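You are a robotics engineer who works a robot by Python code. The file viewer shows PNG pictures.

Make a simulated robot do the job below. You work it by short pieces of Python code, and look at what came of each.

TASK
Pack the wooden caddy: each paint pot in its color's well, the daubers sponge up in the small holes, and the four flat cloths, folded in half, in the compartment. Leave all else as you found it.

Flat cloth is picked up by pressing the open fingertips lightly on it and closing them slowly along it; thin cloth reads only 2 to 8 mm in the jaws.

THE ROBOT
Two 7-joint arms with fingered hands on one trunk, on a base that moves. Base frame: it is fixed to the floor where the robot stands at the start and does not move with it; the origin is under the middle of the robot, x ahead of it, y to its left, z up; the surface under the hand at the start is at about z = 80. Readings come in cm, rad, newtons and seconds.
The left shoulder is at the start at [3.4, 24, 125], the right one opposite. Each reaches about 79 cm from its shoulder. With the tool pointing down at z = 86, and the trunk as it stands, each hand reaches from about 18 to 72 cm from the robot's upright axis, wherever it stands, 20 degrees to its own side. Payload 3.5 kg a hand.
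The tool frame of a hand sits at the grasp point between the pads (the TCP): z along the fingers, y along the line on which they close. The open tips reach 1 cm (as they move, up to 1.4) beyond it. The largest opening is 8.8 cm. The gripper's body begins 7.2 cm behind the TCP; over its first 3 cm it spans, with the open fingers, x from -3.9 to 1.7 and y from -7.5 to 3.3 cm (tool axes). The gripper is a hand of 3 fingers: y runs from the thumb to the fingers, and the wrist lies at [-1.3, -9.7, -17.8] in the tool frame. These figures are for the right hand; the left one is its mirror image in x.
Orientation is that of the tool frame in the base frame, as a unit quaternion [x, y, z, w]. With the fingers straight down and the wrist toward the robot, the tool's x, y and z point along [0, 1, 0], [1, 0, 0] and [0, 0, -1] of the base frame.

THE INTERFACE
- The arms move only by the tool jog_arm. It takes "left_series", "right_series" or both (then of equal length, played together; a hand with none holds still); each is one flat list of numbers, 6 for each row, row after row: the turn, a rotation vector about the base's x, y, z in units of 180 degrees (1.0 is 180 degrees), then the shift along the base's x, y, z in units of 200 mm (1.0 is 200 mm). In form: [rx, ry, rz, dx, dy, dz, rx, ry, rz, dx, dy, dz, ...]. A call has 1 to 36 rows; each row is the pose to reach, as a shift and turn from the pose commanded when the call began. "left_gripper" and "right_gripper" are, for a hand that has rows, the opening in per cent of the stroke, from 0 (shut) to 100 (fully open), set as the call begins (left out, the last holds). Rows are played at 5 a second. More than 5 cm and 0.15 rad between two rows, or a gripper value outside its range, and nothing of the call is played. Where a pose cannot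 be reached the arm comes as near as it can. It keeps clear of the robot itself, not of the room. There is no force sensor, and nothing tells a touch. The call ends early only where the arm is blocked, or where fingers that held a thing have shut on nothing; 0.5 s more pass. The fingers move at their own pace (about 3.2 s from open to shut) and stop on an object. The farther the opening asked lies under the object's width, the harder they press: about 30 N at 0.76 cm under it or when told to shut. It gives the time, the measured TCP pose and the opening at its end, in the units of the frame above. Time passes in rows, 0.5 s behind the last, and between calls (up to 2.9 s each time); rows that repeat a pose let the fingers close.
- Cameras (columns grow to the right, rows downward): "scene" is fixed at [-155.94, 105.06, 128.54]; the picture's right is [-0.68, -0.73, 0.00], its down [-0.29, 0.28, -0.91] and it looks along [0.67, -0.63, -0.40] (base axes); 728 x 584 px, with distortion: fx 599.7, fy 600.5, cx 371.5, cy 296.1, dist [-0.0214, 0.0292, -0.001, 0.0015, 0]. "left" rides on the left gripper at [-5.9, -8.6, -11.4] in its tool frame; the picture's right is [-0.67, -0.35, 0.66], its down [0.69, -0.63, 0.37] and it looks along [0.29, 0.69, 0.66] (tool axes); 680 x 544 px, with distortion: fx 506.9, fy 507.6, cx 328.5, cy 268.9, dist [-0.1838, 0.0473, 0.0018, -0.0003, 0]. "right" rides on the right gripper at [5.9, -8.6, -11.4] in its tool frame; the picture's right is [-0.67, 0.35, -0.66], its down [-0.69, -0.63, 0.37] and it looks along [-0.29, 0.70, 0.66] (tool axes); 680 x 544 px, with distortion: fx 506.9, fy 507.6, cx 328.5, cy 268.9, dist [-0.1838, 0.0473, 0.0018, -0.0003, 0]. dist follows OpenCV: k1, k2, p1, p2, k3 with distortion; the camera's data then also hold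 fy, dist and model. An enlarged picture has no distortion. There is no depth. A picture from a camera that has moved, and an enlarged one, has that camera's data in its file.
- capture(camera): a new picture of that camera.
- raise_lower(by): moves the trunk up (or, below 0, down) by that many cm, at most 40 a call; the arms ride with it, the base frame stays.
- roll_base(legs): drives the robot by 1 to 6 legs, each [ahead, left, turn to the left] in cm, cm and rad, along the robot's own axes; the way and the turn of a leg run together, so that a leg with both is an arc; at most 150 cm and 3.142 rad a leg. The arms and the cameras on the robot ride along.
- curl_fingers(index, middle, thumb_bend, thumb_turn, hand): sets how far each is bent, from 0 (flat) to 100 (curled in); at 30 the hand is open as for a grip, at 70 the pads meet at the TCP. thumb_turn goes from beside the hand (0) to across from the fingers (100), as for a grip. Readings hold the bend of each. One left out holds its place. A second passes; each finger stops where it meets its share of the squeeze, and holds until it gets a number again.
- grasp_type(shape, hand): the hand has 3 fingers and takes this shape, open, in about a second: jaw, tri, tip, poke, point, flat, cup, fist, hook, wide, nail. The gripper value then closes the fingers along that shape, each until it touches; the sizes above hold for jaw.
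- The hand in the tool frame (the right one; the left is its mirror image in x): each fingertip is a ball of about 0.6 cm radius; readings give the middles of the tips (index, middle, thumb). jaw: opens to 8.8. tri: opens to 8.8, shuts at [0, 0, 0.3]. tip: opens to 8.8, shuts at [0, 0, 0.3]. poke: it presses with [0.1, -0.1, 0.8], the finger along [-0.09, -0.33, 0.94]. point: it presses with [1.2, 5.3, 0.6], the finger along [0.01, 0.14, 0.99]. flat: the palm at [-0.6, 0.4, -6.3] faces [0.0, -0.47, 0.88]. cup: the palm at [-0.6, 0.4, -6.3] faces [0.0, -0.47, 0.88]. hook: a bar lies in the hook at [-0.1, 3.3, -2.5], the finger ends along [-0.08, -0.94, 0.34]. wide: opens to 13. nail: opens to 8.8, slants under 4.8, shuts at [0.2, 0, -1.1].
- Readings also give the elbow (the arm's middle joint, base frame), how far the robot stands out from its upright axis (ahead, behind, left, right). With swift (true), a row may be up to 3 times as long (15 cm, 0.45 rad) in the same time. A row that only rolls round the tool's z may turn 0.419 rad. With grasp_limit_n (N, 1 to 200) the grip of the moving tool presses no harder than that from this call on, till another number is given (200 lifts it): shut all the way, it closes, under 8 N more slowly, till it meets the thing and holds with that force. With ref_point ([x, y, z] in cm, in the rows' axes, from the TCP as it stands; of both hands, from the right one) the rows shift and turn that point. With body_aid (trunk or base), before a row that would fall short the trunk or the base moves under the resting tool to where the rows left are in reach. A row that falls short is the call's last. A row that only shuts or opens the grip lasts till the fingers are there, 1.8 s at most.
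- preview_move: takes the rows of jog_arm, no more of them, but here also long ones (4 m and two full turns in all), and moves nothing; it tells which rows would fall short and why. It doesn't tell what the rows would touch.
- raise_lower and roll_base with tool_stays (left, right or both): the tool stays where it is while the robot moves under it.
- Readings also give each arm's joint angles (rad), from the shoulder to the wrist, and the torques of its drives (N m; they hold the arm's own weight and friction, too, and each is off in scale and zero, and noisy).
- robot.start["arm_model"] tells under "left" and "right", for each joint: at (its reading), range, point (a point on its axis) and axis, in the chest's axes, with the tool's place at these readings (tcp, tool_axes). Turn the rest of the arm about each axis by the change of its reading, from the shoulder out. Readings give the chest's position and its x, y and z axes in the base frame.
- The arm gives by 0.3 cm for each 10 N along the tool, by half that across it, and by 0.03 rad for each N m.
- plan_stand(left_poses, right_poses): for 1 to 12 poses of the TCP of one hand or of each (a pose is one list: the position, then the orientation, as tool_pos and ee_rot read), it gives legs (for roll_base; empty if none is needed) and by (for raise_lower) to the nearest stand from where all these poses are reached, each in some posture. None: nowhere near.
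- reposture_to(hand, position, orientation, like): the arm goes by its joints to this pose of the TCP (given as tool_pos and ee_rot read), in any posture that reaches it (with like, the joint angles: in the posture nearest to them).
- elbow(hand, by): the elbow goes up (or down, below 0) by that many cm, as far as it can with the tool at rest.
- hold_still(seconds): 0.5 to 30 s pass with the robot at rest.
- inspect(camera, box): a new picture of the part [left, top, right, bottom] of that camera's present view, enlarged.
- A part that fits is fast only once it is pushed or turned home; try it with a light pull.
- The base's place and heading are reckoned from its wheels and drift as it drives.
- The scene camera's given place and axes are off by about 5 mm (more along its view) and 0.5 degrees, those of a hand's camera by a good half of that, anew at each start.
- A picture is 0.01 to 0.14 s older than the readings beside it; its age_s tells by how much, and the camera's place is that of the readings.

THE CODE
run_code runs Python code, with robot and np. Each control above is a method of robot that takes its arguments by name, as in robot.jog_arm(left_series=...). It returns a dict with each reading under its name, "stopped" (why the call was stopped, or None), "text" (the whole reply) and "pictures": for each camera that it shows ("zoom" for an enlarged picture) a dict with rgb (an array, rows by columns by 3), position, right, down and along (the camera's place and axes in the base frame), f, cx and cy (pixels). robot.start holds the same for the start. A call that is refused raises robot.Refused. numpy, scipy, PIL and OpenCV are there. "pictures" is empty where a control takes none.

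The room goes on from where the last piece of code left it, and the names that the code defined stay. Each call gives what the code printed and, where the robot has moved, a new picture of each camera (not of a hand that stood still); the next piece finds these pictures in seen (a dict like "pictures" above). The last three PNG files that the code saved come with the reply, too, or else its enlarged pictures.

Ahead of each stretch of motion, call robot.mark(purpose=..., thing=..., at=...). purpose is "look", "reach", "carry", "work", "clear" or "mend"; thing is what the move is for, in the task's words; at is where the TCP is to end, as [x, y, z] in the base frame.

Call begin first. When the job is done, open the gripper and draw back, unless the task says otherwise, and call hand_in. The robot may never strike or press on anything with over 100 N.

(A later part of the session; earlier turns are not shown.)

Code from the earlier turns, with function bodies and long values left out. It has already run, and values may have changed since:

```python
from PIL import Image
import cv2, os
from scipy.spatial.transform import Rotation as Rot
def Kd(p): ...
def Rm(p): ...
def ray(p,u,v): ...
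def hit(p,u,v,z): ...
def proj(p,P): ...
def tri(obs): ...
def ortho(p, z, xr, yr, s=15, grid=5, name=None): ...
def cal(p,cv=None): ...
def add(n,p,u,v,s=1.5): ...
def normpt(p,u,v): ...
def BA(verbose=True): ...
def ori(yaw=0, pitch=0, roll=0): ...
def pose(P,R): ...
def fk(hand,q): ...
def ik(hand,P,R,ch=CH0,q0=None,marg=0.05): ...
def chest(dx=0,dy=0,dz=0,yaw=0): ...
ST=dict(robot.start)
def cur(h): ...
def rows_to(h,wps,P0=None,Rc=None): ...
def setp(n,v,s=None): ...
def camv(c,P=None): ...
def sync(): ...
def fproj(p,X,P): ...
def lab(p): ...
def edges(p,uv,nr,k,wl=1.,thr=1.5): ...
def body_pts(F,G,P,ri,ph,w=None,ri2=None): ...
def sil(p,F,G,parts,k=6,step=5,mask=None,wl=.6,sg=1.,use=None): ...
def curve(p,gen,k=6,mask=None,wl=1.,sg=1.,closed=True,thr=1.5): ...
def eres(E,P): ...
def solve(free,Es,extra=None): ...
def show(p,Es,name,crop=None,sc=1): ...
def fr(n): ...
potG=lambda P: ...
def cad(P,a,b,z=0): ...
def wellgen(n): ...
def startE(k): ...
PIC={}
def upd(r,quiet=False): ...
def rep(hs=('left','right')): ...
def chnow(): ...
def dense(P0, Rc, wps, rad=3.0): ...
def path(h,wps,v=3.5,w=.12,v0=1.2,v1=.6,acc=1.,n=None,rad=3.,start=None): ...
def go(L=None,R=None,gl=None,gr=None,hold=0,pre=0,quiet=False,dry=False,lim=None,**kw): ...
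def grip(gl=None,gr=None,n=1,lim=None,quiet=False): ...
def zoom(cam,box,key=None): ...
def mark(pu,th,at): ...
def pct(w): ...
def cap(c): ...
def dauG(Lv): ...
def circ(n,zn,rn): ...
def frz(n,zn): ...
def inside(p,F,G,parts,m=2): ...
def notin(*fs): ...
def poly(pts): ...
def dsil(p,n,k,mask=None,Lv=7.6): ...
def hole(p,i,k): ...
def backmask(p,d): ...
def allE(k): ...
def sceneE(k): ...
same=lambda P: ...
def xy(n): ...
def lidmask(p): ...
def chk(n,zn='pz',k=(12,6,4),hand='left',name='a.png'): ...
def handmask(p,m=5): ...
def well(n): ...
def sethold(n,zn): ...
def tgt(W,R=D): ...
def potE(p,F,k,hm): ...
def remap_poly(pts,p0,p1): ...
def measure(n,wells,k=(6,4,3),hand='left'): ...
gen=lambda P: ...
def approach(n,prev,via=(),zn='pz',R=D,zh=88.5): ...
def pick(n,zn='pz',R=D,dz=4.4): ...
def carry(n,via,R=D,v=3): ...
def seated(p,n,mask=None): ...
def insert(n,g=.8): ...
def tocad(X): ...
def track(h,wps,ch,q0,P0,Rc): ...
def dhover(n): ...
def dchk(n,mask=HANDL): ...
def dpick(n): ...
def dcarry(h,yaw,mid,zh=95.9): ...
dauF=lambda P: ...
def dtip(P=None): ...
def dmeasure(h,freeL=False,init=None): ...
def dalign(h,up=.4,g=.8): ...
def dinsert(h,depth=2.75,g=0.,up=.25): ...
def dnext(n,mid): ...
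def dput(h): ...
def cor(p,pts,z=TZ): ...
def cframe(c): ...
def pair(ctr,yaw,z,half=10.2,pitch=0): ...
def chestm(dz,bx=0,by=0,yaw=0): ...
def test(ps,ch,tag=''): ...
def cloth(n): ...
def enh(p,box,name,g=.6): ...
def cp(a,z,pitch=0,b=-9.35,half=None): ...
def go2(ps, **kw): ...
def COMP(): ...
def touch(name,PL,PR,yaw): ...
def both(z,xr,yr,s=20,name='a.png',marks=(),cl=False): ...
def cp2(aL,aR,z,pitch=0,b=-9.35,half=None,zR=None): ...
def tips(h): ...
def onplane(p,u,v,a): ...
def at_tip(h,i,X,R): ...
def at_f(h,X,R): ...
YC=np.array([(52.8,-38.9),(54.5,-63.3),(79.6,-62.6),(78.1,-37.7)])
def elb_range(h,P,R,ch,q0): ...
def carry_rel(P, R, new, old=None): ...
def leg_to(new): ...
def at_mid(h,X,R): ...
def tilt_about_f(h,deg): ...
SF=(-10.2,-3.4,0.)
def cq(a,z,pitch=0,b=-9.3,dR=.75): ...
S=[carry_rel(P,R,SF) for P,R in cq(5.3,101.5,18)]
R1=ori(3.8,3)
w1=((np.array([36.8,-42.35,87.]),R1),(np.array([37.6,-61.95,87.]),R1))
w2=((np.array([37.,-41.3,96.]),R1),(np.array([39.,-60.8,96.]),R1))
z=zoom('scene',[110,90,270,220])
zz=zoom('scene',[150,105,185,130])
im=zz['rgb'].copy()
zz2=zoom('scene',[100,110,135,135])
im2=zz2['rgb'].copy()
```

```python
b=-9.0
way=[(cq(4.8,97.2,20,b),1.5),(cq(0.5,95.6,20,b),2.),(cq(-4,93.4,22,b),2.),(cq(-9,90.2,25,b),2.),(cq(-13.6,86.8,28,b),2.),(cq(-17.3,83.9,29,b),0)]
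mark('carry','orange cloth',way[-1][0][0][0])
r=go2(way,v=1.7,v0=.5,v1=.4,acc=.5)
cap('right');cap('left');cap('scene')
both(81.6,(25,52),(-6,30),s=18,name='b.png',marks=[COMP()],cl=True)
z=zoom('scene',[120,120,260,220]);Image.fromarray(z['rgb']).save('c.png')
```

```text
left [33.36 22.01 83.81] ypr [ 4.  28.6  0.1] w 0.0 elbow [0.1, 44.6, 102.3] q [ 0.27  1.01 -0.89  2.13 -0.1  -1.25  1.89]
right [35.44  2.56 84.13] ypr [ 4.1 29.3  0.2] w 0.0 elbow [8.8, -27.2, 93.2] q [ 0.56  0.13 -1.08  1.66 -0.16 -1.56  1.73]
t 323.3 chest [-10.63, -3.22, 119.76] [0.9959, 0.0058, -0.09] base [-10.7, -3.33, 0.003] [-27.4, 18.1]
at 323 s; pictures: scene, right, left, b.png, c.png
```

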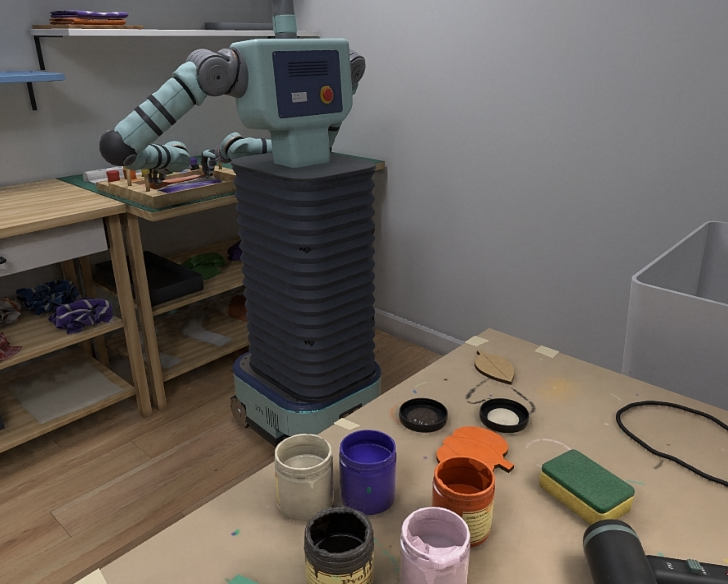

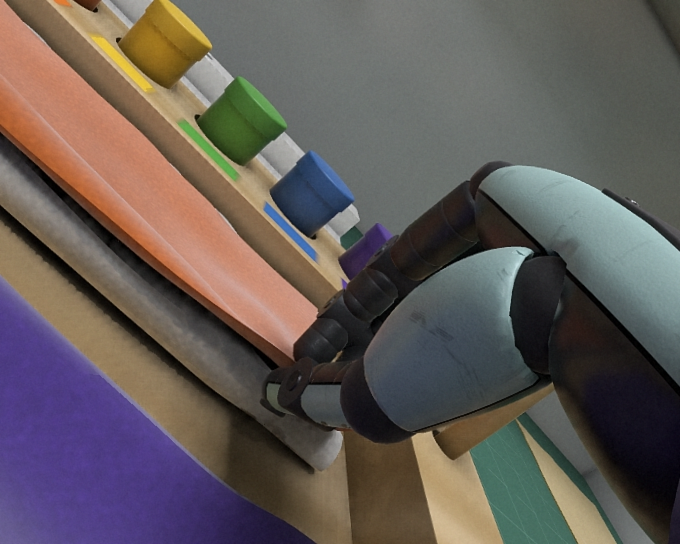

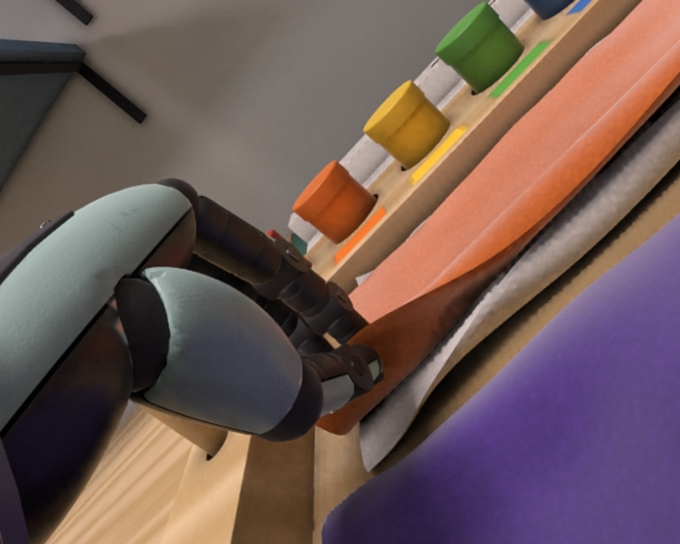

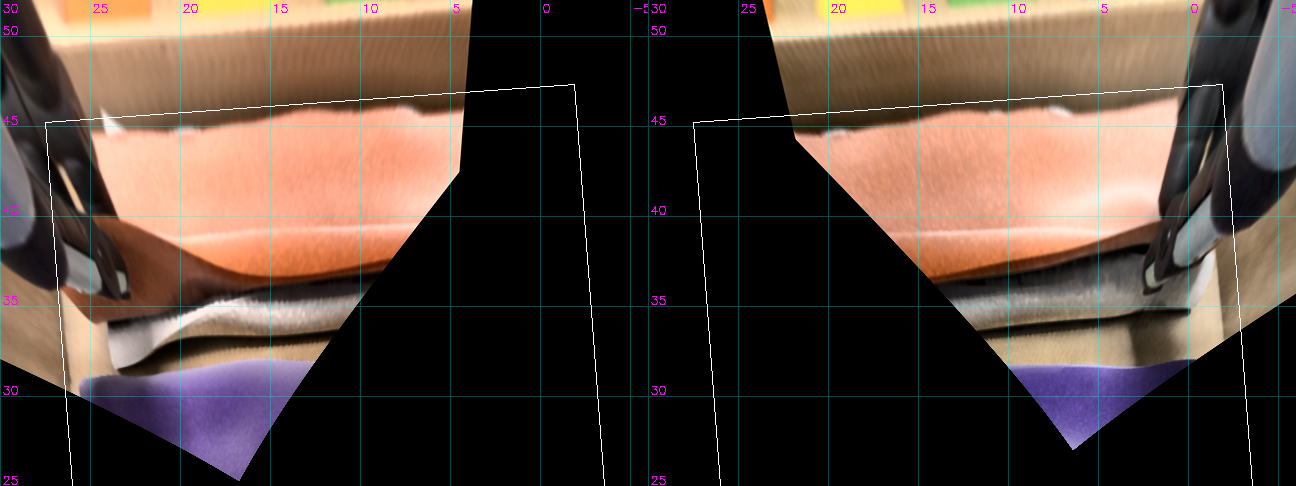

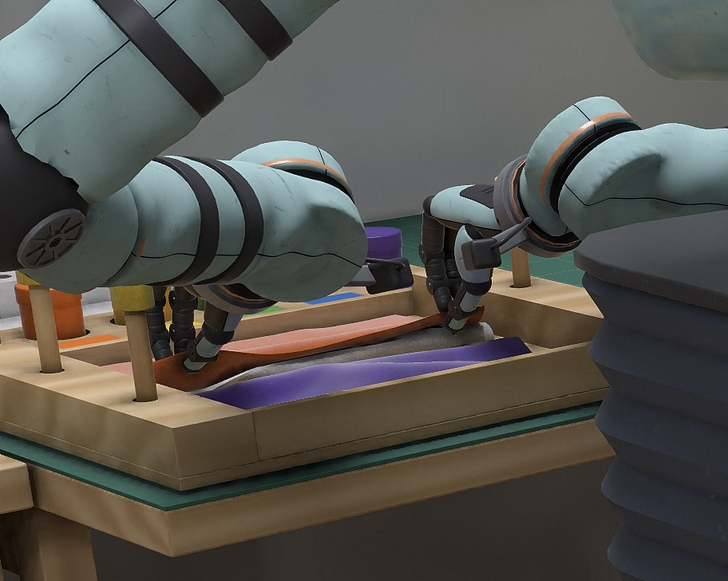

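```python
T=cq(-18.2,83.55,30,b)
mark('carry','orange cloth',T[0][0])
go2([(T,0)],v=.8,v0=.4,v1=.3,quiet=True)
T2=cp(-20,97,3,b)
mark('clear','orange cloth',T2[0][0])
go2([(cq(-18.4,83.75,30,b),0)],gl=pct(3.0),gr=pct(3.0),n=4,quiet=True)
go2([(cq(-19.6,86,28,b),1.),(cp(-20.3,91,17,b),2.),(T2,0)],v=2.5,v0=.5)
cap('right');cap('left');cap('scene')
both(81.6,(15,50),(-6,30),s=18,name='b.png',marks=[COMP()],cl=True)
z=zoom('scene',[120,120,260,220]);Image.fromarray(z['rgb']).save('c.png')
```

```text
left [30.94 21.89 97.01] ypr [ 4.   2.7 -0. ] w 3.02 elbow [6.2, 47.4, 112.4] q [ 0.62  1.26 -0.64  2.41  1.2  -1.72  1.77]
right [32.33  2.32 97.02] ypr [ 4.3  3.2 -0.4] w 2.98 elbow [9.7, -17.8, 95.4] q [ 0.64 -0.19 -0.62  1.9   0.6  -2.4   1.53]
t 327.7 chest [-10.61, -3.19, 119.78] [0.9959, 0.0058, -0.0901] base [-10.7, -3.33, 0.003] [-27.4, 18.1]
at 328 s; pictures: scene, right, left, b.png, c.png
```

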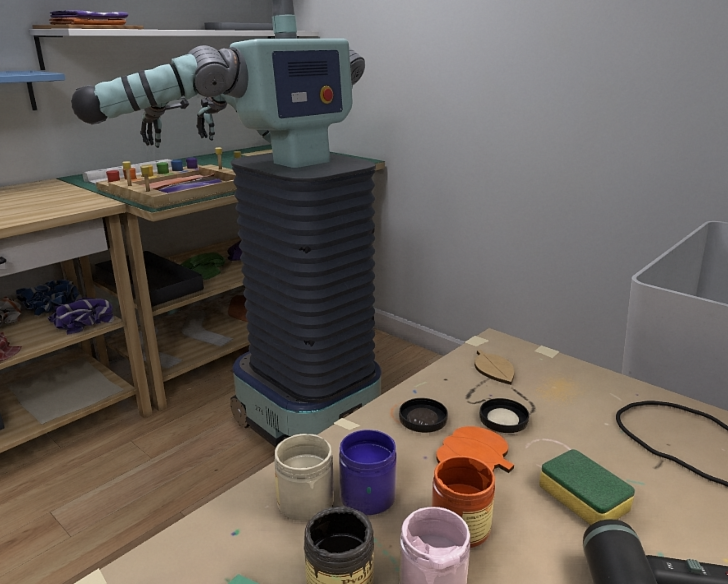

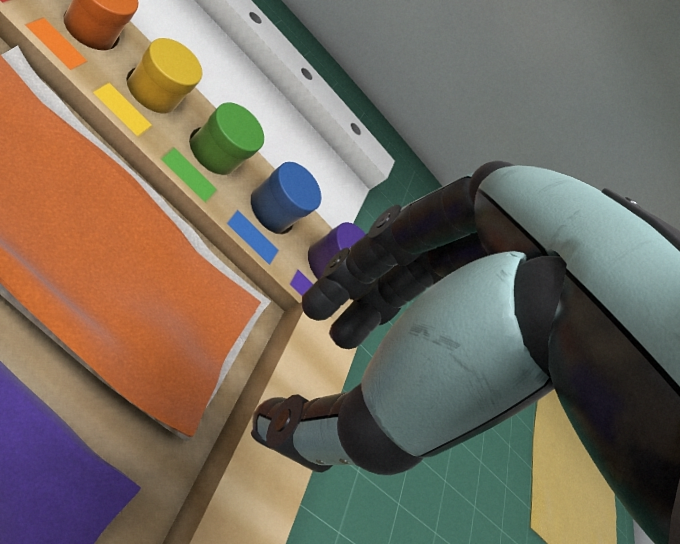

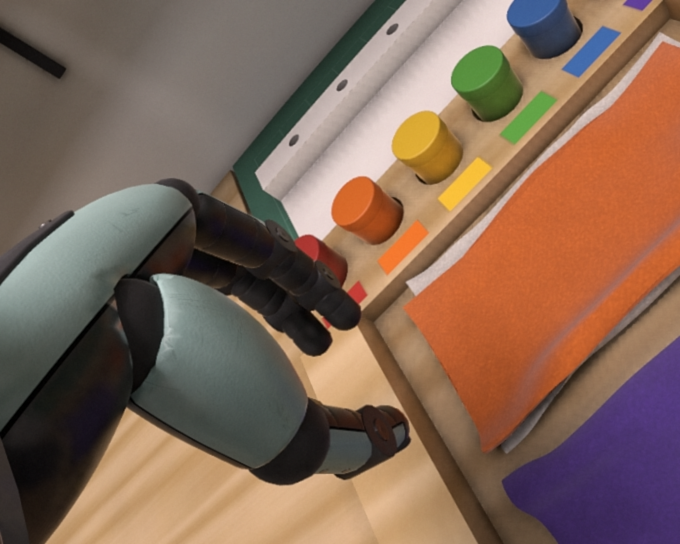

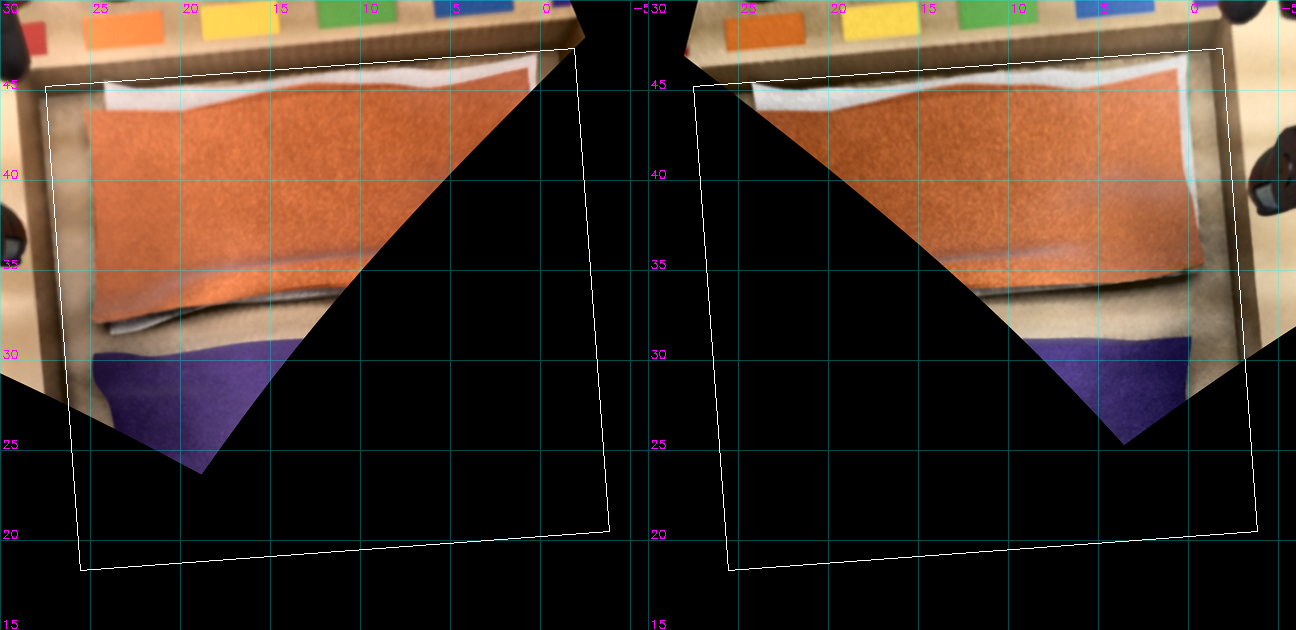

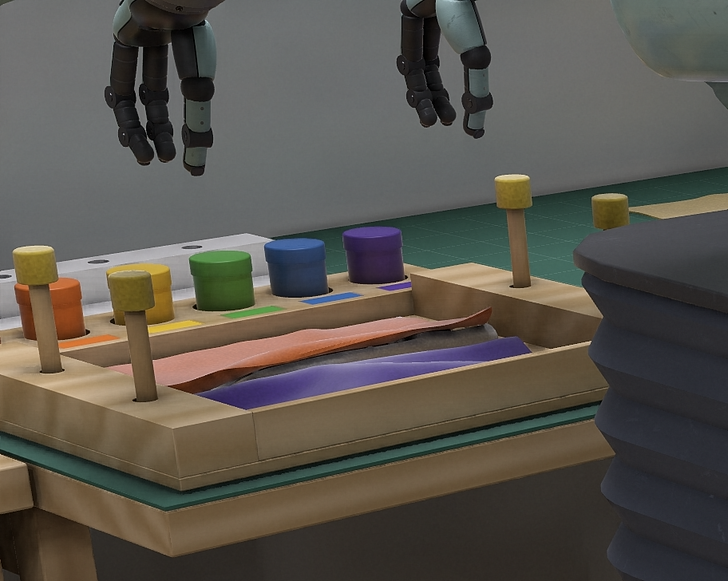

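```python
YL,YR=np.array([65.4,-40.2,80.9]),np.array([66.65,-59.6,80.9])
Ry=ori(3.3,2)
qLx=np.array([1.13,0.01,-1.25,1.12,0.9,-1.81,2.26]);qRm=np.array([0.6,0.4,-0.2,1.2,0.9,-1.3,0.4])
res=[]
for dz in(-8,-10,-12,-14,-17):
  for bx in(-8,-5,-3):
    for by,hd in[(-26,-.2),(-30,-.1),(-30,-.2),(-34,-.1),(-34,0),(-36,-.05),(-38,0)]:
        ch=chestm(dz,bx,by,hd);o=[]
        for h,P,q0 in(('left',YL+[-1.5,0,0],qLx),('right',YR+[-1.5,0,0],qRm)):
            q,e,pts=ik(h,P,Ry,ch,q0);o.append((round(e,1),round(np.linalg.norm(pts[5]-pts[1]),1),pts[3].round(0).tolist(),pts[1].round(0).tolist()))
        if max(o[0][0],o[1][0])<.3: print(dz,bx,by,hd,o)
print(robot.plan_stand(left_poses=[[*YL,*Ry.as_quat()]],right_poses=[[*YR,*Ry.as_quat()]])['text'])
```

```text
]), (np.float64(0.0), np.float64(55.2), [27.0, -66.0, 97.0], [2.0, -60.0, 113.0])]
-12 -5 -38 0 [(np.float64(0.0), np.float64(58.0), [31.0, -23.0, 104.0], [3.0, -15.0, 113.0]), (np.float64(0.0), np.float64(54.1), [27.0, -67.0, 95.0], [3.0, -62.0, 113.0])]
-12 -3 -26 -0.2 [(np.float64(0.0), np.float64(57.9), [35.0, -18.0, 104.0], [10.0, -5.0, 113.0]), (np.float64(0.0), np.float64(57.7), [26.0, -59.0, 100.0], [0.0, -51.0, 113.0])]
-12 -3 -30 -0.1 [(np.float64(0.0), np.float64(57.9), [34.0, -19.0, 104.0], [8.0, -8.0, 113.0]), (np.float64(0.0), np.float64(54.9), [26.0, -63.0, 96.0], [2.0, -55.0, 113.0])]
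-12 -3 -30 -0.2 [(np.float64(0.0), np.float64(55.6), [37.0, -16.0, 103.0], [10.0, -9.0, 113.0]), (np.float64(0.0), np.float64(57.1), [26.0, -62.0, 99.0], [0.0, -55.0, 113.0])]
-12 -3 -34 -0.1 [(np.float64(0.0), np.float64(55.9), [35.0, -18.0, 103.0], [7.0, -12.0, 113.0]), (np.float64(0.0), np.float64(54.5), [27.0, -65.0, 96.0], [2.0, -59.0, 113.0])]
-12 -3 -34 0 [(np.float64(0.0), np.float64(58.2), [32.0, -21.0, 104.0], [5.0, -11.0, 113.0]), (np.float64(0.0), np.float64(52.3), [27.0, -66.0, 94.0], [5.0, -58.0, 112.0])]
-12 -3 -36 -0.05 [(np.float64(0.0), np.float64(56.1), [34.0, -19.0, 103.0], [6.0, -13.0, 113.0]), (np.float64(0.0), np.float64(53.3), [27.0, -67.0, 95.0], [4.0, -60.0, 113.0])]
-12 -3 -38 0 [(np.float64(0.0), np.float64(56.3), [33.0, -20.0, 103.0], [5.0, -15.0, 113.0]), (np.float64(0.0), np.float64(52.2), [27.0, -68.0, 93.0], [5.0, -62.0, 112.0])]
-14 -8 -34 -0.1 [(np.float64(0.0), np.float64(58.7), [30.0, -23.0, 104.0], [3.0, -12.0, 111.0]), (np.float64(0.0), np.float64(57.8), [26.0, -63.0, 99.0], [-1.0, -59.0, 111.0])]
-14 -8 -36 -0.05 [(np.float64(0.0), np.float64(59.0), [29.0, -26.0, 104.0], [2.0, -13.0, 111.0]), (np.float64(0.0), np.float64(56.6), [26.0, -65.0, 97.0], [-0.0, -60.0, 111.0])]
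-14 -5 -26 -0.2 [(np.float64(0.0), np.float64(58.1), [34.0, -19.0, 103.0], [9.0, -5.0, 111.0]), (np.float64(0.0), np.float64(58.1), [26.0, -59.0, 100.0], [-1.0, -51.0, 111.0])]
-14 -5 -30 -0.1 [(np.float64(0.0), np.float64(58.2), [33.0, -20.0, 103.0], [6.0, -8.0, 111.0]), (np.float64(0.0), np.float64(55.3), [26.0, -63.0, 96.0], [1.0, -55.0, 110.0])]
-14 -5 -30 -0.2 [(np.float64(0.0), np.float64(55.8), [36.0, -17.0, 102.0], [9.0, -9.0, 111.0]), (np.float64(0.0), np.float64(57.6), [26.0, -61.0, 99.0], [-1.0, -55.0, 111.0])]
-14 -5 -34 -0.1 [(np.float64(0.0), np.float64(56.1), [35.0, -18.0, 102.0], [6.0, -12.0, 111.0]), (np.float64(0.0), np.float64(55.0), [27.0, -65.0, 95.0], [1.0, -59.0, 110.0])]
-14 -5 -34 0 [(np.float64(0.0), np.float64(58.5), [31.0, -22.0, 104.0], [4.0, -11.0, 111.0]), (np.float64(0.0), np.float64(52.8), [27.0, -66.0, 93.0], [4.0, -58.0, 110.0])]
-14 -5 -36 -0.05 [(np.float64(0.0), np.float64(56.4), [34.0, -19.0, 102.0], [5.0, -13.0, 111.0]), (np.float64(0.0), np.float64(53.8), [27.0, -67.0, 94.0], [3.0, -60.0, 110.0])]
-14 -5 -38 0 [(np.float64(0.0), np.float64(56.7), [33.0, -20.0, 102.0], [4.0, -15.0, 111.0]), (np.float64(0.0), np.float64(52.7), [28.0, -68.0, 93.0], [4.0, -62.0, 110.0])]
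-14 -3 -26 -0.2 [(np.float64(0.0), np.float64(56.5), [37.0, -16.0, 102.0], [11.0, -5.0, 111.0]), (np.float64(0.0), np.float64(56.3), [26.0, -60.0, 97.0], [1.0, -51.0, 110.0])]
-14 -3 -30 -0.1 [(np.float64(0.0), np.float64(56.6), [36.0, -17.0, 102.0], [8.0, -8.0, 111.0]), (np.float64(0.0), np.float64(53.5), [27.0, -64.0, 94.0], [3.0, -55.0, 110.0])]
-14 -3 -30 -0.2 [(np.float64(0.0), np.float64(54.2), [38.0, -15.0, 101.0], [11.0, -9.0, 111.0]), (np.float64(0.0), np.float64(55.7), [26.0, -63.0, 96.0], [1.0, -55.0, 110.0])]
-14 -3 -34 -0.1 [(np.float64(0.0), np.float64(54.5), [37.0, -16.0, 101.0], [8.0, -12.0, 111.0]), (np.float64(0.0), np.float64(53.1), [27.0, -66.0, 93.0], [3.0, -59.0, 110.0])]
-14 -3 -34 0 [(np.float64(0.0), np.float64(56.9), [34.0, -19.0, 102.0], [6.0, -11.0, 111.0]), (np.float64(0.0), np.float64(50.9), [28.0, -67.0, 91.0], [6.0, -58.0, 110.0])]
-14 -3 -36 -0.05 [(np.float64(0.0), np.float64(54.7), [36.0, -17.0, 101.0], [7.0, -13.0, 111.0]), (np.float64(0.0), np.float64(51.9), [28.0, -67.0, 92.0], [4.0, -60.0, 110.0])]
-14 -3 -38 0 [(np.float64(0.0), np.float64(55.0), [35.0, -18.0, 101.0], [6.0, -15.0, 111.0]), (np.float64(0.0), np.float64(50.8), [28.0, -69.0, 91.0], [6.0, -62.0, 110.0])]
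-17 -8 -26 -0.2 [(np.float64(0.0), np.float64(58.5), [33.0, -20.0, 102.0], [7.0, -5.0, 108.0]), (np.float64(0.0), np.float64(59.0), [27.0, -57.0, 103.0], [-2.0, -51.0, 108.0])]
-17 -8 -30 -0.1 [(np.float64(0.0), np.float64(58.8), [31.0, -22.0, 102.0], [5.0, -8.0, 108.0]), (np.float64(0.0), np.float64(56.2), [26.0, -62.0, 95.0], [-0.0, -55.0, 107.0])]
-17 -8 -30 -0.2 [(np.float64(0.0), np.float64(56.3), [35.0, -18.0, 100.0], [7.0, -9.0, 108.0]), (np.float64(0.0), np.float64(58.5), [26.0, -60.0, 99.0], [-2.0, -55.0, 107.0])]
-17 -8 -34 -0.1 [(np.float64(0.0), np.float64(56.8), [33.0, -19.0, 100.0], [5.0, -12.0, 108.0]), (np.float64(0.0), np.float64(55.9), [27.0, -65.0, 94.0], [-0.0, -59.0, 107.0])]
-17 -8 -34 0 [(np.float64(0.2), np.float64(59.0), [29.0, -26.0, 103.0], [3.0, -11.0, 108.0]), (np.float64(0.0), np.float64(53.6), [27.0, -66.0, 92.0], [2.0, -58.0, 107.0])]
-17 -8 -36 -0.05 [(np.float64(0.0), np.float64(57.1), [32.0, -20.0, 101.0], [4.0, -13.0, 108.0]), (np.float64(0.0), np.float64(54.7), [27.0, -66.0, 93.0], [1.0, -60.0, 107.0])]
-17 -8 -38 0 [(np.float64(0.0), np.float64(57.5), [31.0, -22.0, 101.0], [3.0, -15.0, 108.0]), (np.float64(0.0), np.float64(53.5), [28.0, -68.0, 92.0], [2.0, -62.0, 107.0])]
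-17 -5 -26 -0.2 [(np.float64(0.0), np.float64(56.2), [37.0, -16.0, 100.0], [10.0, -5.0, 108.0]), (np.float64(0.0), np.float64(56.2), [26.0, -61.0, 95.0], [0.0, -51.0, 107.0])]
-17 -5 -30 -0.1 [(np.float64(0.0), np.float64(56.4), [36.0, -17.0, 100.0], [8.0, -8.0, 108.0]), (np.float64(0.0), np.float64(53.4), [27.0, -64.0, 92.0], [3.0, -55.0, 107.0])]
-17 -5 -30 -0.2 [(np.float64(0.0), np.float64(53.9), [38.0, -15.0, 99.0], [10.0, -9.0, 108.0]), (np.float64(0.0), np.float64(55.7), [27.0, -63.0, 94.0], [0.0, -55.0, 107.0])]
-17 -5 -34 -0.1 [(np.float64(0.0), np.float64(54.3), [36.0, -16.0, 99.0], [8.0, -12.0, 108.0]), (np.float64(0.0), np.float64(53.0), [28.0, -66.0, 91.0], [3.0, -59.0, 107.0])]
-17 -5 -34 0 [(np.float64(0.0), np.float64(56.7), [34.0, -19.0, 100.0], [6.0, -11.0, 108.0]), (np.float64(0.0), np.float64(50.8), [28.0, -67.0, 89.0], [5.0, -58.0, 107.0])]
-17 -5 -36 -0.05 [(np.float64(0.0), np.float64(54.5), [35.0, -17.0, 99.0], [7.0, -13.0, 108.0]), (np.float64(0.0), np.float64(51.8), [28.0, -67.0, 90.0], [4.0, -60.0, 107.0])]
-17 -5 -38 0 [(np.float64(0.0), np.float64(54.8), [34.0, -18.0, 99.0], [5.0, -15.0, 108.0]), (np.float64(0.0), np.float64(50.7), [29.0, -68.0, 89.0], [5.0, -62.0, 107.0])]
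-17 -3 -26 -0.2 [(np.float64(0.0), np.float64(54.7), [39.0, -15.0, 99.0], [12.0, -5.0, 108.0]), (np.float64(0.0), np.float64(54.4), [27.0, -62.0, 93.0], [2.0, -52.0, 107.0])]
-17 -3 -30 -0.1 [(np.float64(0.0), np.float64(54.8), [38.0, -16.0, 99.0], [10.0, -8.0, 108.0]), (np.float64(0.0), np.float64(51.5), [28.0, -65.0, 90.0], [5.0, -55.0, 107.0])]
-17 -3 -30 -0.2 [(np.float64(0.0), np.float64(52.3), [40.0, -14.0, 98.0], [12.0, -9.0, 107.0]), (np.float64(0.0), np.float64(53.8), [27.0, -64.0, 92.0], [2.0, -56.0, 107.0])]
-17 -3 -34 -0.1 [(np.float64(0.0), np.float64(52.6), [38.0, -15.0, 98.0], [10.0, -12.0, 107.0]), (np.float64(0.0), np.float64(51.1), [28.0, -67.0, 89.0], [5.0, -59.0, 107.0])]
-17 -3 -34 0 [(np.float64(0.0), np.float64(55.1), [36.0, -17.0, 99.0], [7.0, -11.0, 108.0]), (np.float64(0.0), np.float64(48.9), [29.0, -67.0, 88.0], [7.0, -58.0, 107.0])]
-17 -3 -36 -0.05 [(np.float64(0.0), np.float64(52.8), [37.0, -16.0, 98.0], [9.0, -13.0, 107.0]), (np.float64(0.0), np.float64(49.9), [29.0, -68.0, 89.0], [6.0, -61.0, 107.0])]
-17 -3 -38 0 [(np.float64(0.0), np.float64(53.1), [36.0, -17.0, 98.0], [7.0, -15.0, 108.0]), (np.float64(0.0), np.float64(48.8), [29.0, -69.0, 88.0], [7.0, -62.0, 107.0])]
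legs: [[15.0, -37.5, 0.0]]
by: -20.0
at 328 s; pictures: scene
```

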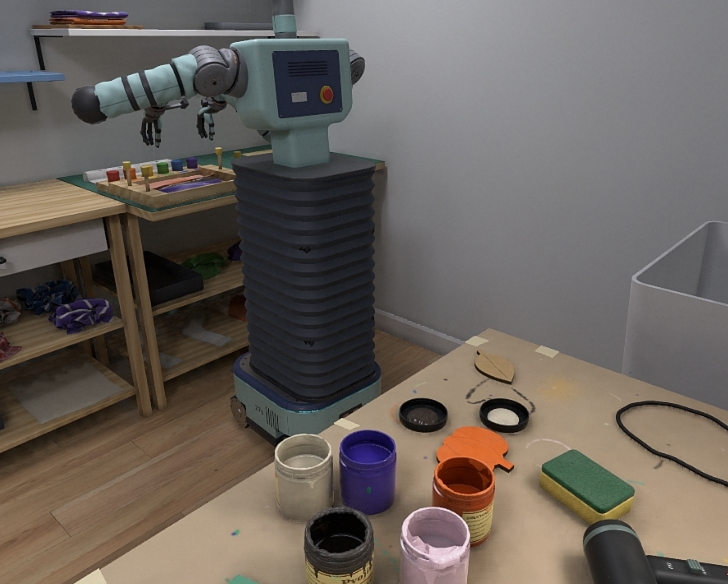

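```python
zc=zoom('scene',[215,120,400,230]);Image.fromarray(zc['rgb']).save('a.png')
zb=zoom('scene',[200,310,400,460]);Image.fromarray(zb['rgb']).save('b.png')
print(ST['stands out'])
```

```text
[48.0, 26.0, 57.0, 31.0]
at 328 s; pictures: a.png, b.png
```

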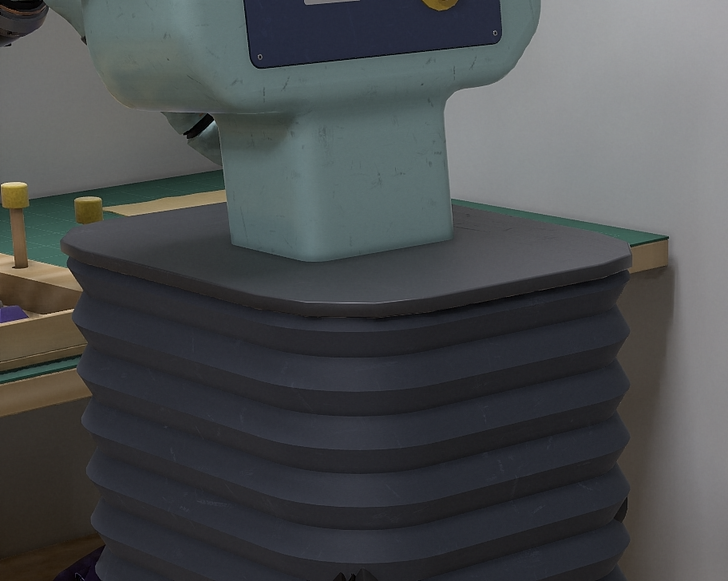

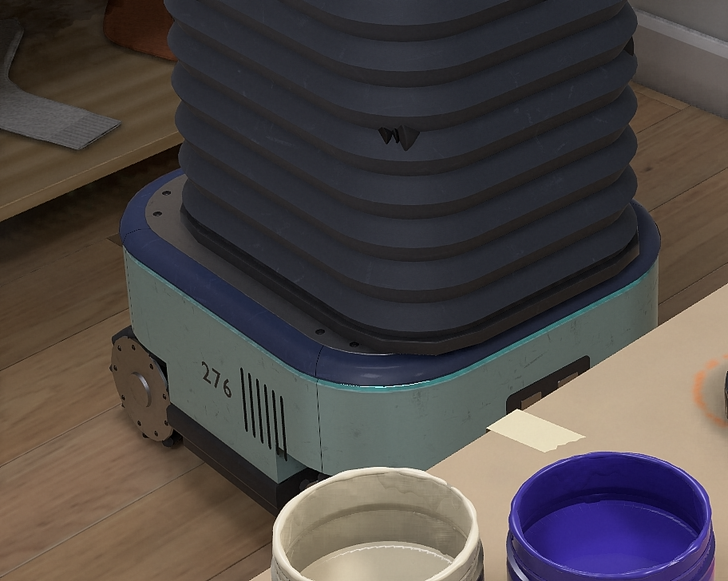

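```python
o=np.array(ST['robot x, y, heading'][:2])
for zz_ in(86,88,90,92):
    P=np.array([hit(cal(zc),u,v,zz_)[:2] for u,v in[(85,252),(290,301),(400,303),(605,263),(600,232),(460,205),(85,227),(225,204),(62,241)]])-o
    print(zz_,P.round(1).tolist())
print(cor(zc,[(668,237)],80), cor(zc,[(0,372),(75,357)],80))
```

```text
86 [[42.1, -4.4], [13.2, -5.8], [6.4, -12.0], [6.8, -35.6], [17.7, -45.2], [37.4, -44.6], [52.5, -10.8], [53.6, -27.6], [48.0, -5.6]]
88 [[33.3, 0.9], [5.7, -0.4], [-0.7, -6.3], [-0.3, -28.8], [10.0, -37.9], [28.7, -37.3], [43.1, -5.2], [44.2, -21.2], [38.8, -0.2]]
90 [[24.4, 6.3], [-1.8, 5.0], [-7.9, -0.6], [-7.5, -22.0], [2.2, -30.6], [20.1, -30.1], [33.7, 0.4], [34.8, -14.8], [29.7, 5.2]]
92 [[15.5, 11.6], [-9.3, 10.4], [-15.1, 5.0], [-14.7, -15.2], [-5.5, -23.4], [11.5, -22.9], [24.4, 6.1], [25.4, -8.4], [20.5, 10.6]]
[[ 23.2 -73.7]] [[19.2  8.6]
 [19.5  1.3]]
at 328 s; pictures: none, as the robot has not moved
```

```python
SY=(-4.5,-30,-.17)
Ry=ori(3.3,.5)
TL,TR=[carry_rel(P+[-8,0,17],Ry,SY) for P in(YL,YR)];print(TL[0],TR[0],leg_to(SY))
for h,T,q0 in(('left',TL,qLx),('right',TR,qRm)):
    q,e,pts=ik(h,T[0],T[1],chestm(-5,*ST['robot x, y, heading']),q0);print(round(e,2),np.linalg.norm(pts[5]-pts[1]).round(1))
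mark('reach','yellow cloth',YL)
r=go(L=[TL],R=[TR],v=4)
print(ST['stands out'])
e=np.array(ST['right_elbow']);o=ST['robot x, y, heading'];print('elbow after roll',Rot.from_euler('z',SY[2]-o[2]).apply(e-[o[0],o[1],0])+[SY[0],SY[1],0])
```

```text
[52.03181647 -2.72237931 97.9       ] [ 56.6026412  -21.61761843  97.9       ] [8.413244421343727, -26.092506705545798, -0.17300000000000001]
0.0 53.0
0.0 52.7
left [52.06 -2.82 97.86] ypr [13.   0.9  0.1] w 3.02 elbow [24.1, 18.7, 112.4] q [ 1.34  0.26 -0.92  1.13  1.07 -1.8   1.76]
right [ 56.57 -21.59  97.89] ypr [13.1  0.4  0.4] w 2.98 elbow [21.3, -35.4, 107.8] q [ 1.06  0.51 -0.39  1.18  1.1  -1.53  0.67]
t 331.0 chest [-10.4, -3.43, 119.81] [0.9958, 0.006, -0.0916] base [-10.7, -3.33, 0.003] [-27.4, 18.1]
[72.0, 26.0, 30.0, 40.0]
elbow after roll [ 21.50185265 -67.09971103 107.8       ]
at 331 s; pictures: scene, right, left
```

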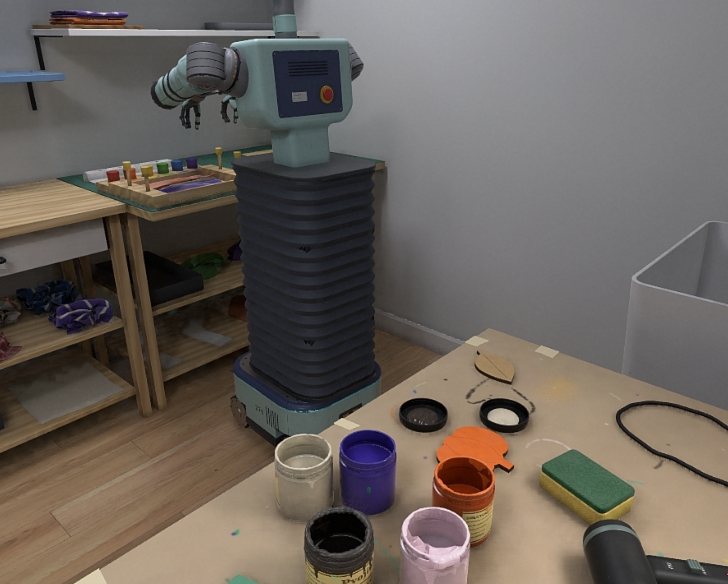

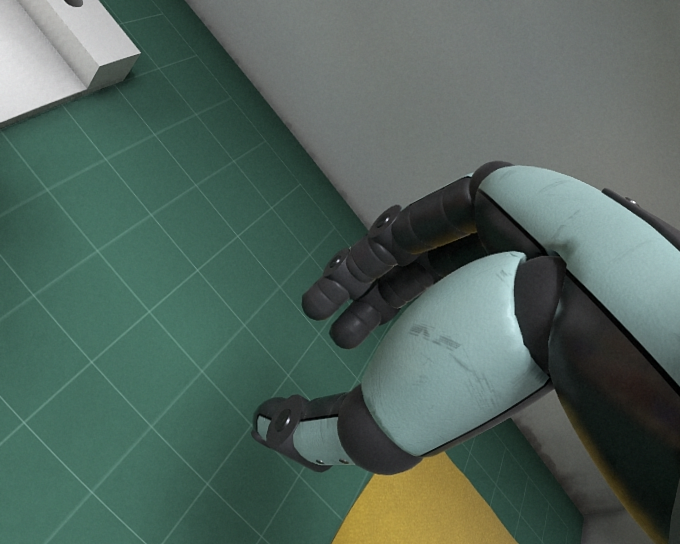

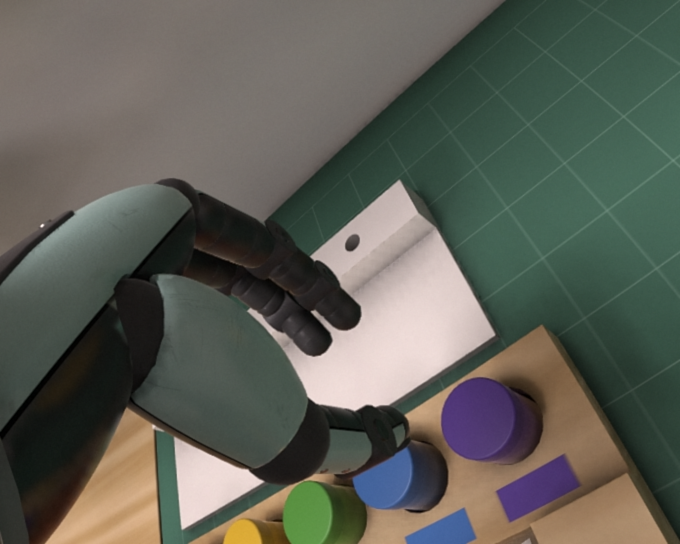

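```python
upd(robot.elbow(hand='right',by=-2.8))
print(ST['stands out'])
SY=(-4.5,-29.5,-.16)
e=np.array(ST['right_elbow']);o=ST['robot x, y, heading'];print('elbow after roll',Rot.from_euler('z',SY[2]-o[2]).apply(e-[o[0],o[1],0])+[SY[0],SY[1],0])
```

```text
left [52.05 -2.79 97.86] ypr [13.   0.9  0.1] w 3.02 elbow [24.0, 18.7, 112.5] q [ 1.34  0.26 -0.92  1.13  1.07 -1.8   1.76]
right [ 56.58 -21.56  97.85] ypr [13.1  0.4  0.4] w 2.98 elbow [20.9, -31.4, 105.4] q [ 1.02  0.33 -0.1   1.17  0.91 -1.65  0.55]
t 332.0 chest [-10.43, -3.43, 119.87] [0.9958, 0.0059, -0.0909] base [-10.7, -3.33, 0.003] [-27.4, 18.1]
[72.0, 26.0, 30.0, 35.0]
elbow after roll [ 22.12596221 -62.32595066 105.4       ]
at 332 s; pictures: scene
```

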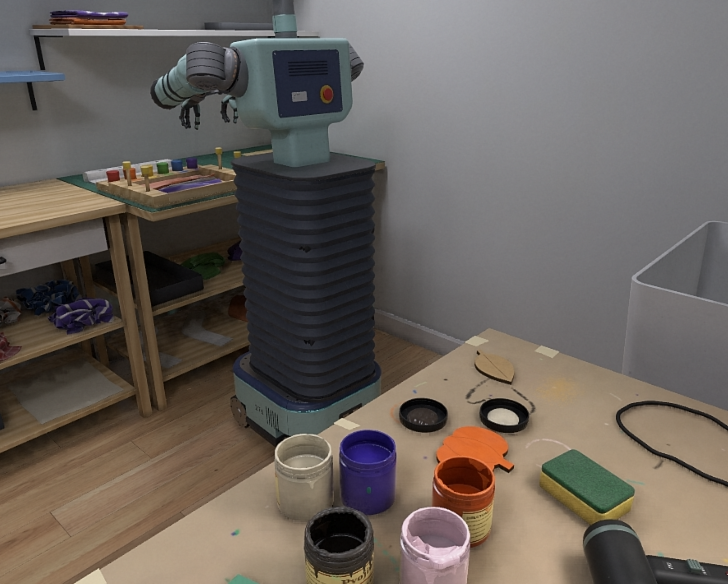

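```python
mark('reach','yellow cloth',YL)
upd(robot.roll_base(legs=[leg_to(SY)]))
cap('left');cap('right');cap('scene')
both(80.1,(48,85),(-72,-32),s=16,name='b.png',marks=[YC,YL[:2],YR[:2]])
z=zoom('scene',[230,110,440,260]);Image.fromarray(z['rgb']).save('c.png')
```

```text
left [ 57.78 -39.22  97.86] ypr [3.6 0.9 0.1] w 3.02 elbow [33.6, -13.4, 112.5] q [ 1.34  0.26 -0.92  1.13  1.07 -1.8   1.76]
right [ 59.2  -58.48  97.85] ypr [3.7 0.4 0.6] w 2.98 elbow [22.4, -62.3, 105.4] q [ 1.02  0.33 -0.1   1.17  0.91 -1.65  0.55]
t 334.6 chest [-3.94, -29.63, 119.87] [0.9834, -0.1569, -0.0913] base [-4.17, -29.25, -0.157] [-27.4, 18.0]
at 335 s; pictures: scene, right, left, b.png, c.png
```

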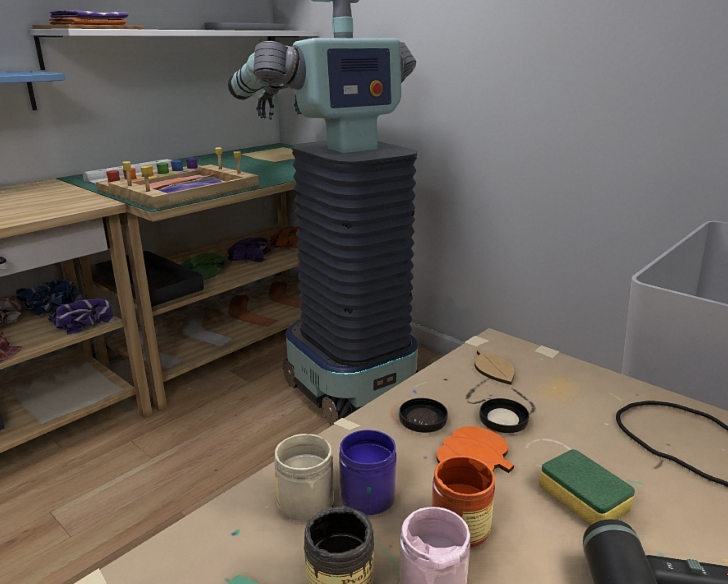

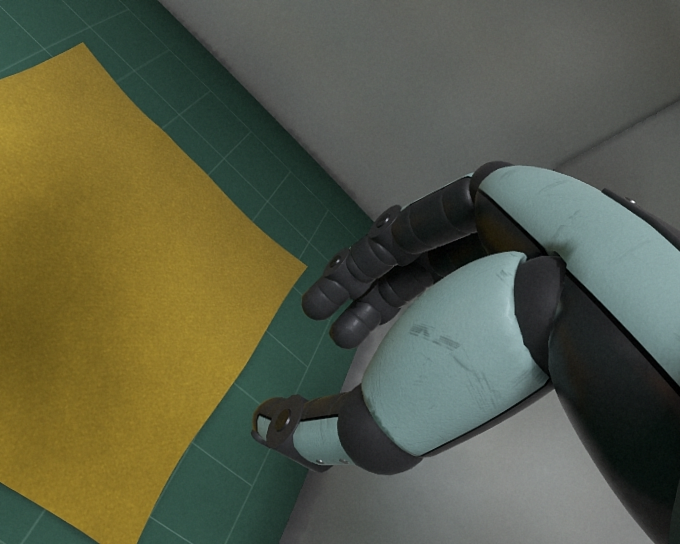

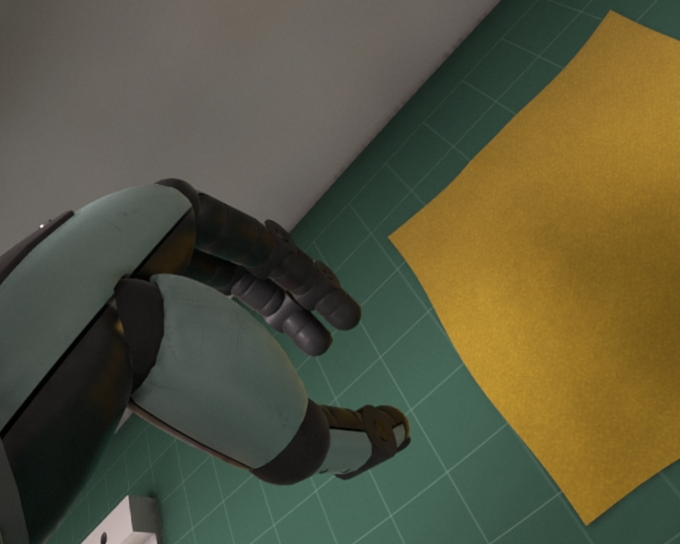

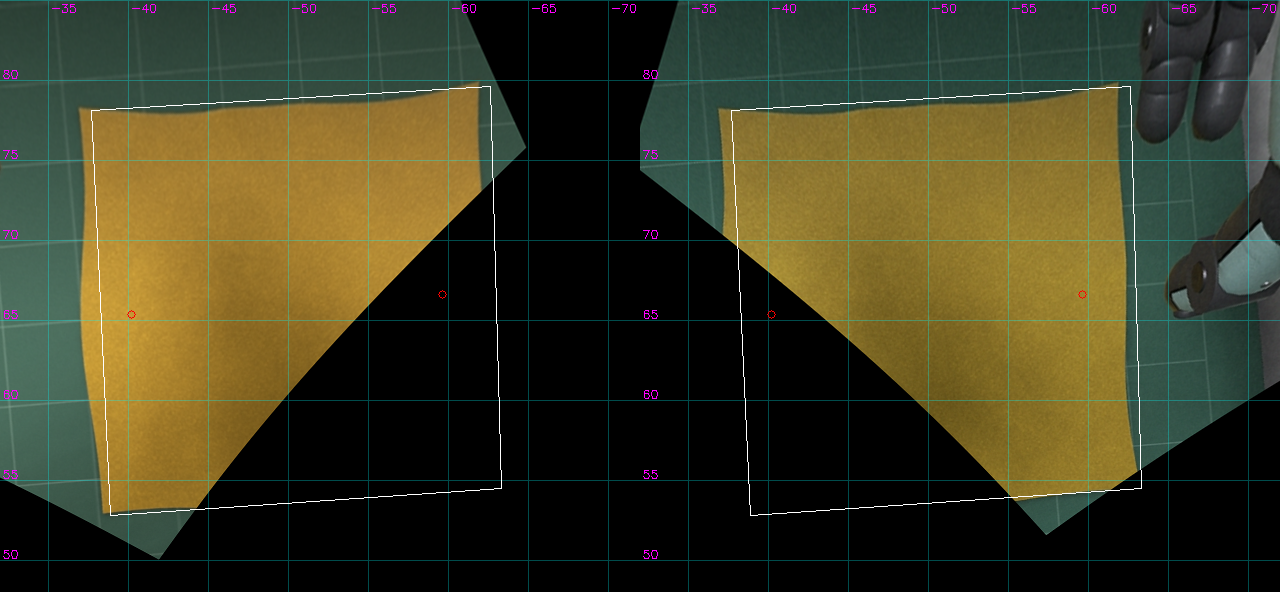

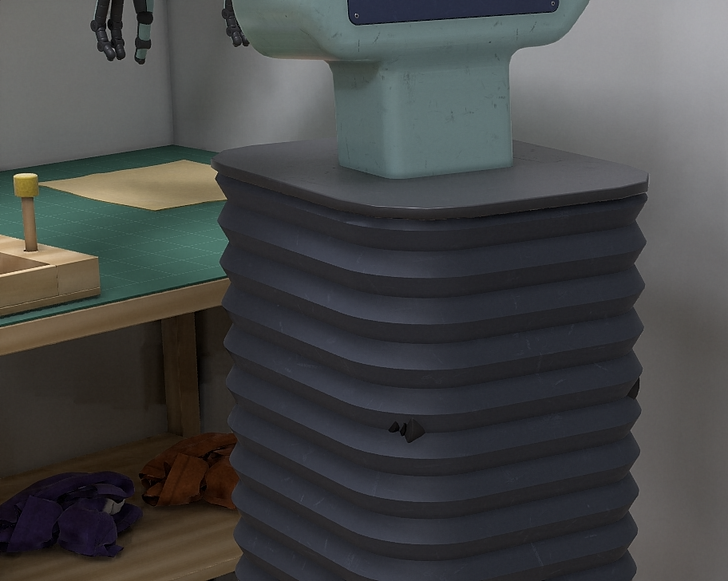

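```python
YL,YR=np.array([65.6,-39.85,80.9]),np.array([66.8,-59.55,80.9])
mark('reach','yellow cloth',YL)
upd(robot.raise_lower(by=-9))
print(ST['stands out'])
PL,PR=YL+[-1.55,-.1,2.2],YR+[-1.55,-.1,2.2]
go(L=[(PL,Ry)],R=[(PR,Ry)],v=2.5,dry=True)
go(L=[(PL-[0,0,2.3],Ry)],R=[(PR-[0,0,2.3],Ry)],v=2.5,dry=True)
cap('scene');z=zoom('scene',[230,110,440,260]);Image.fromarray(z['rgb']).save('c.png')
```

```text
left [ 57.69 -39.11  89.01] ypr [3.5 0.9 0.2] w 3.02 elbow [31.0, -18.6, 94.0] q [ 1.15 -0.03 -0.33  1.32  0.59 -2.11  1.51]
right [ 59.09 -58.51  89.05] ypr [3.7 0.2 0.5] w 2.98 elbow [24.0, -63.2, 93.3] q [ 1.03  0.35 -0.05  1.39  0.97 -1.83  0.66]
t 336.2 chest [-0.87, -30.09, 110.5] [0.9685, -0.1543, -0.1956] base [-4.17, -29.24, -0.157] [-18.4, 27.0]
[72.0, 26.0, 31.0, 35.0]
5 rows; every row is in reach
left fingertips at the last pose, as now bent (base frame): [[66.2, -40.4, 82.6], [66.2, -39.0, 82.7], [61.9, -40.1, 82.7]]
right fingertips at the last pose, as now bent (base frame): [[67.4, -59.0, 82.7], [67.5, -60.4, 82.7], [63.1, -59.8, 82.6]]
6 rows; every row is in reach
left fingertips at the last pose, as now bent (base frame): [[66.2, -40.4, 80.3], [66.2, -39.0, 80.4], [61.9, -40.1, 80.4]]
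right fingertips at the last pose, as now bent (base frame): [[67.4, -59.0, 80.4], [67.5, -60.4, 80.4], [63.1, -59.8, 80.3]]
at 336 s; pictures: scene, right, left, c.png
```

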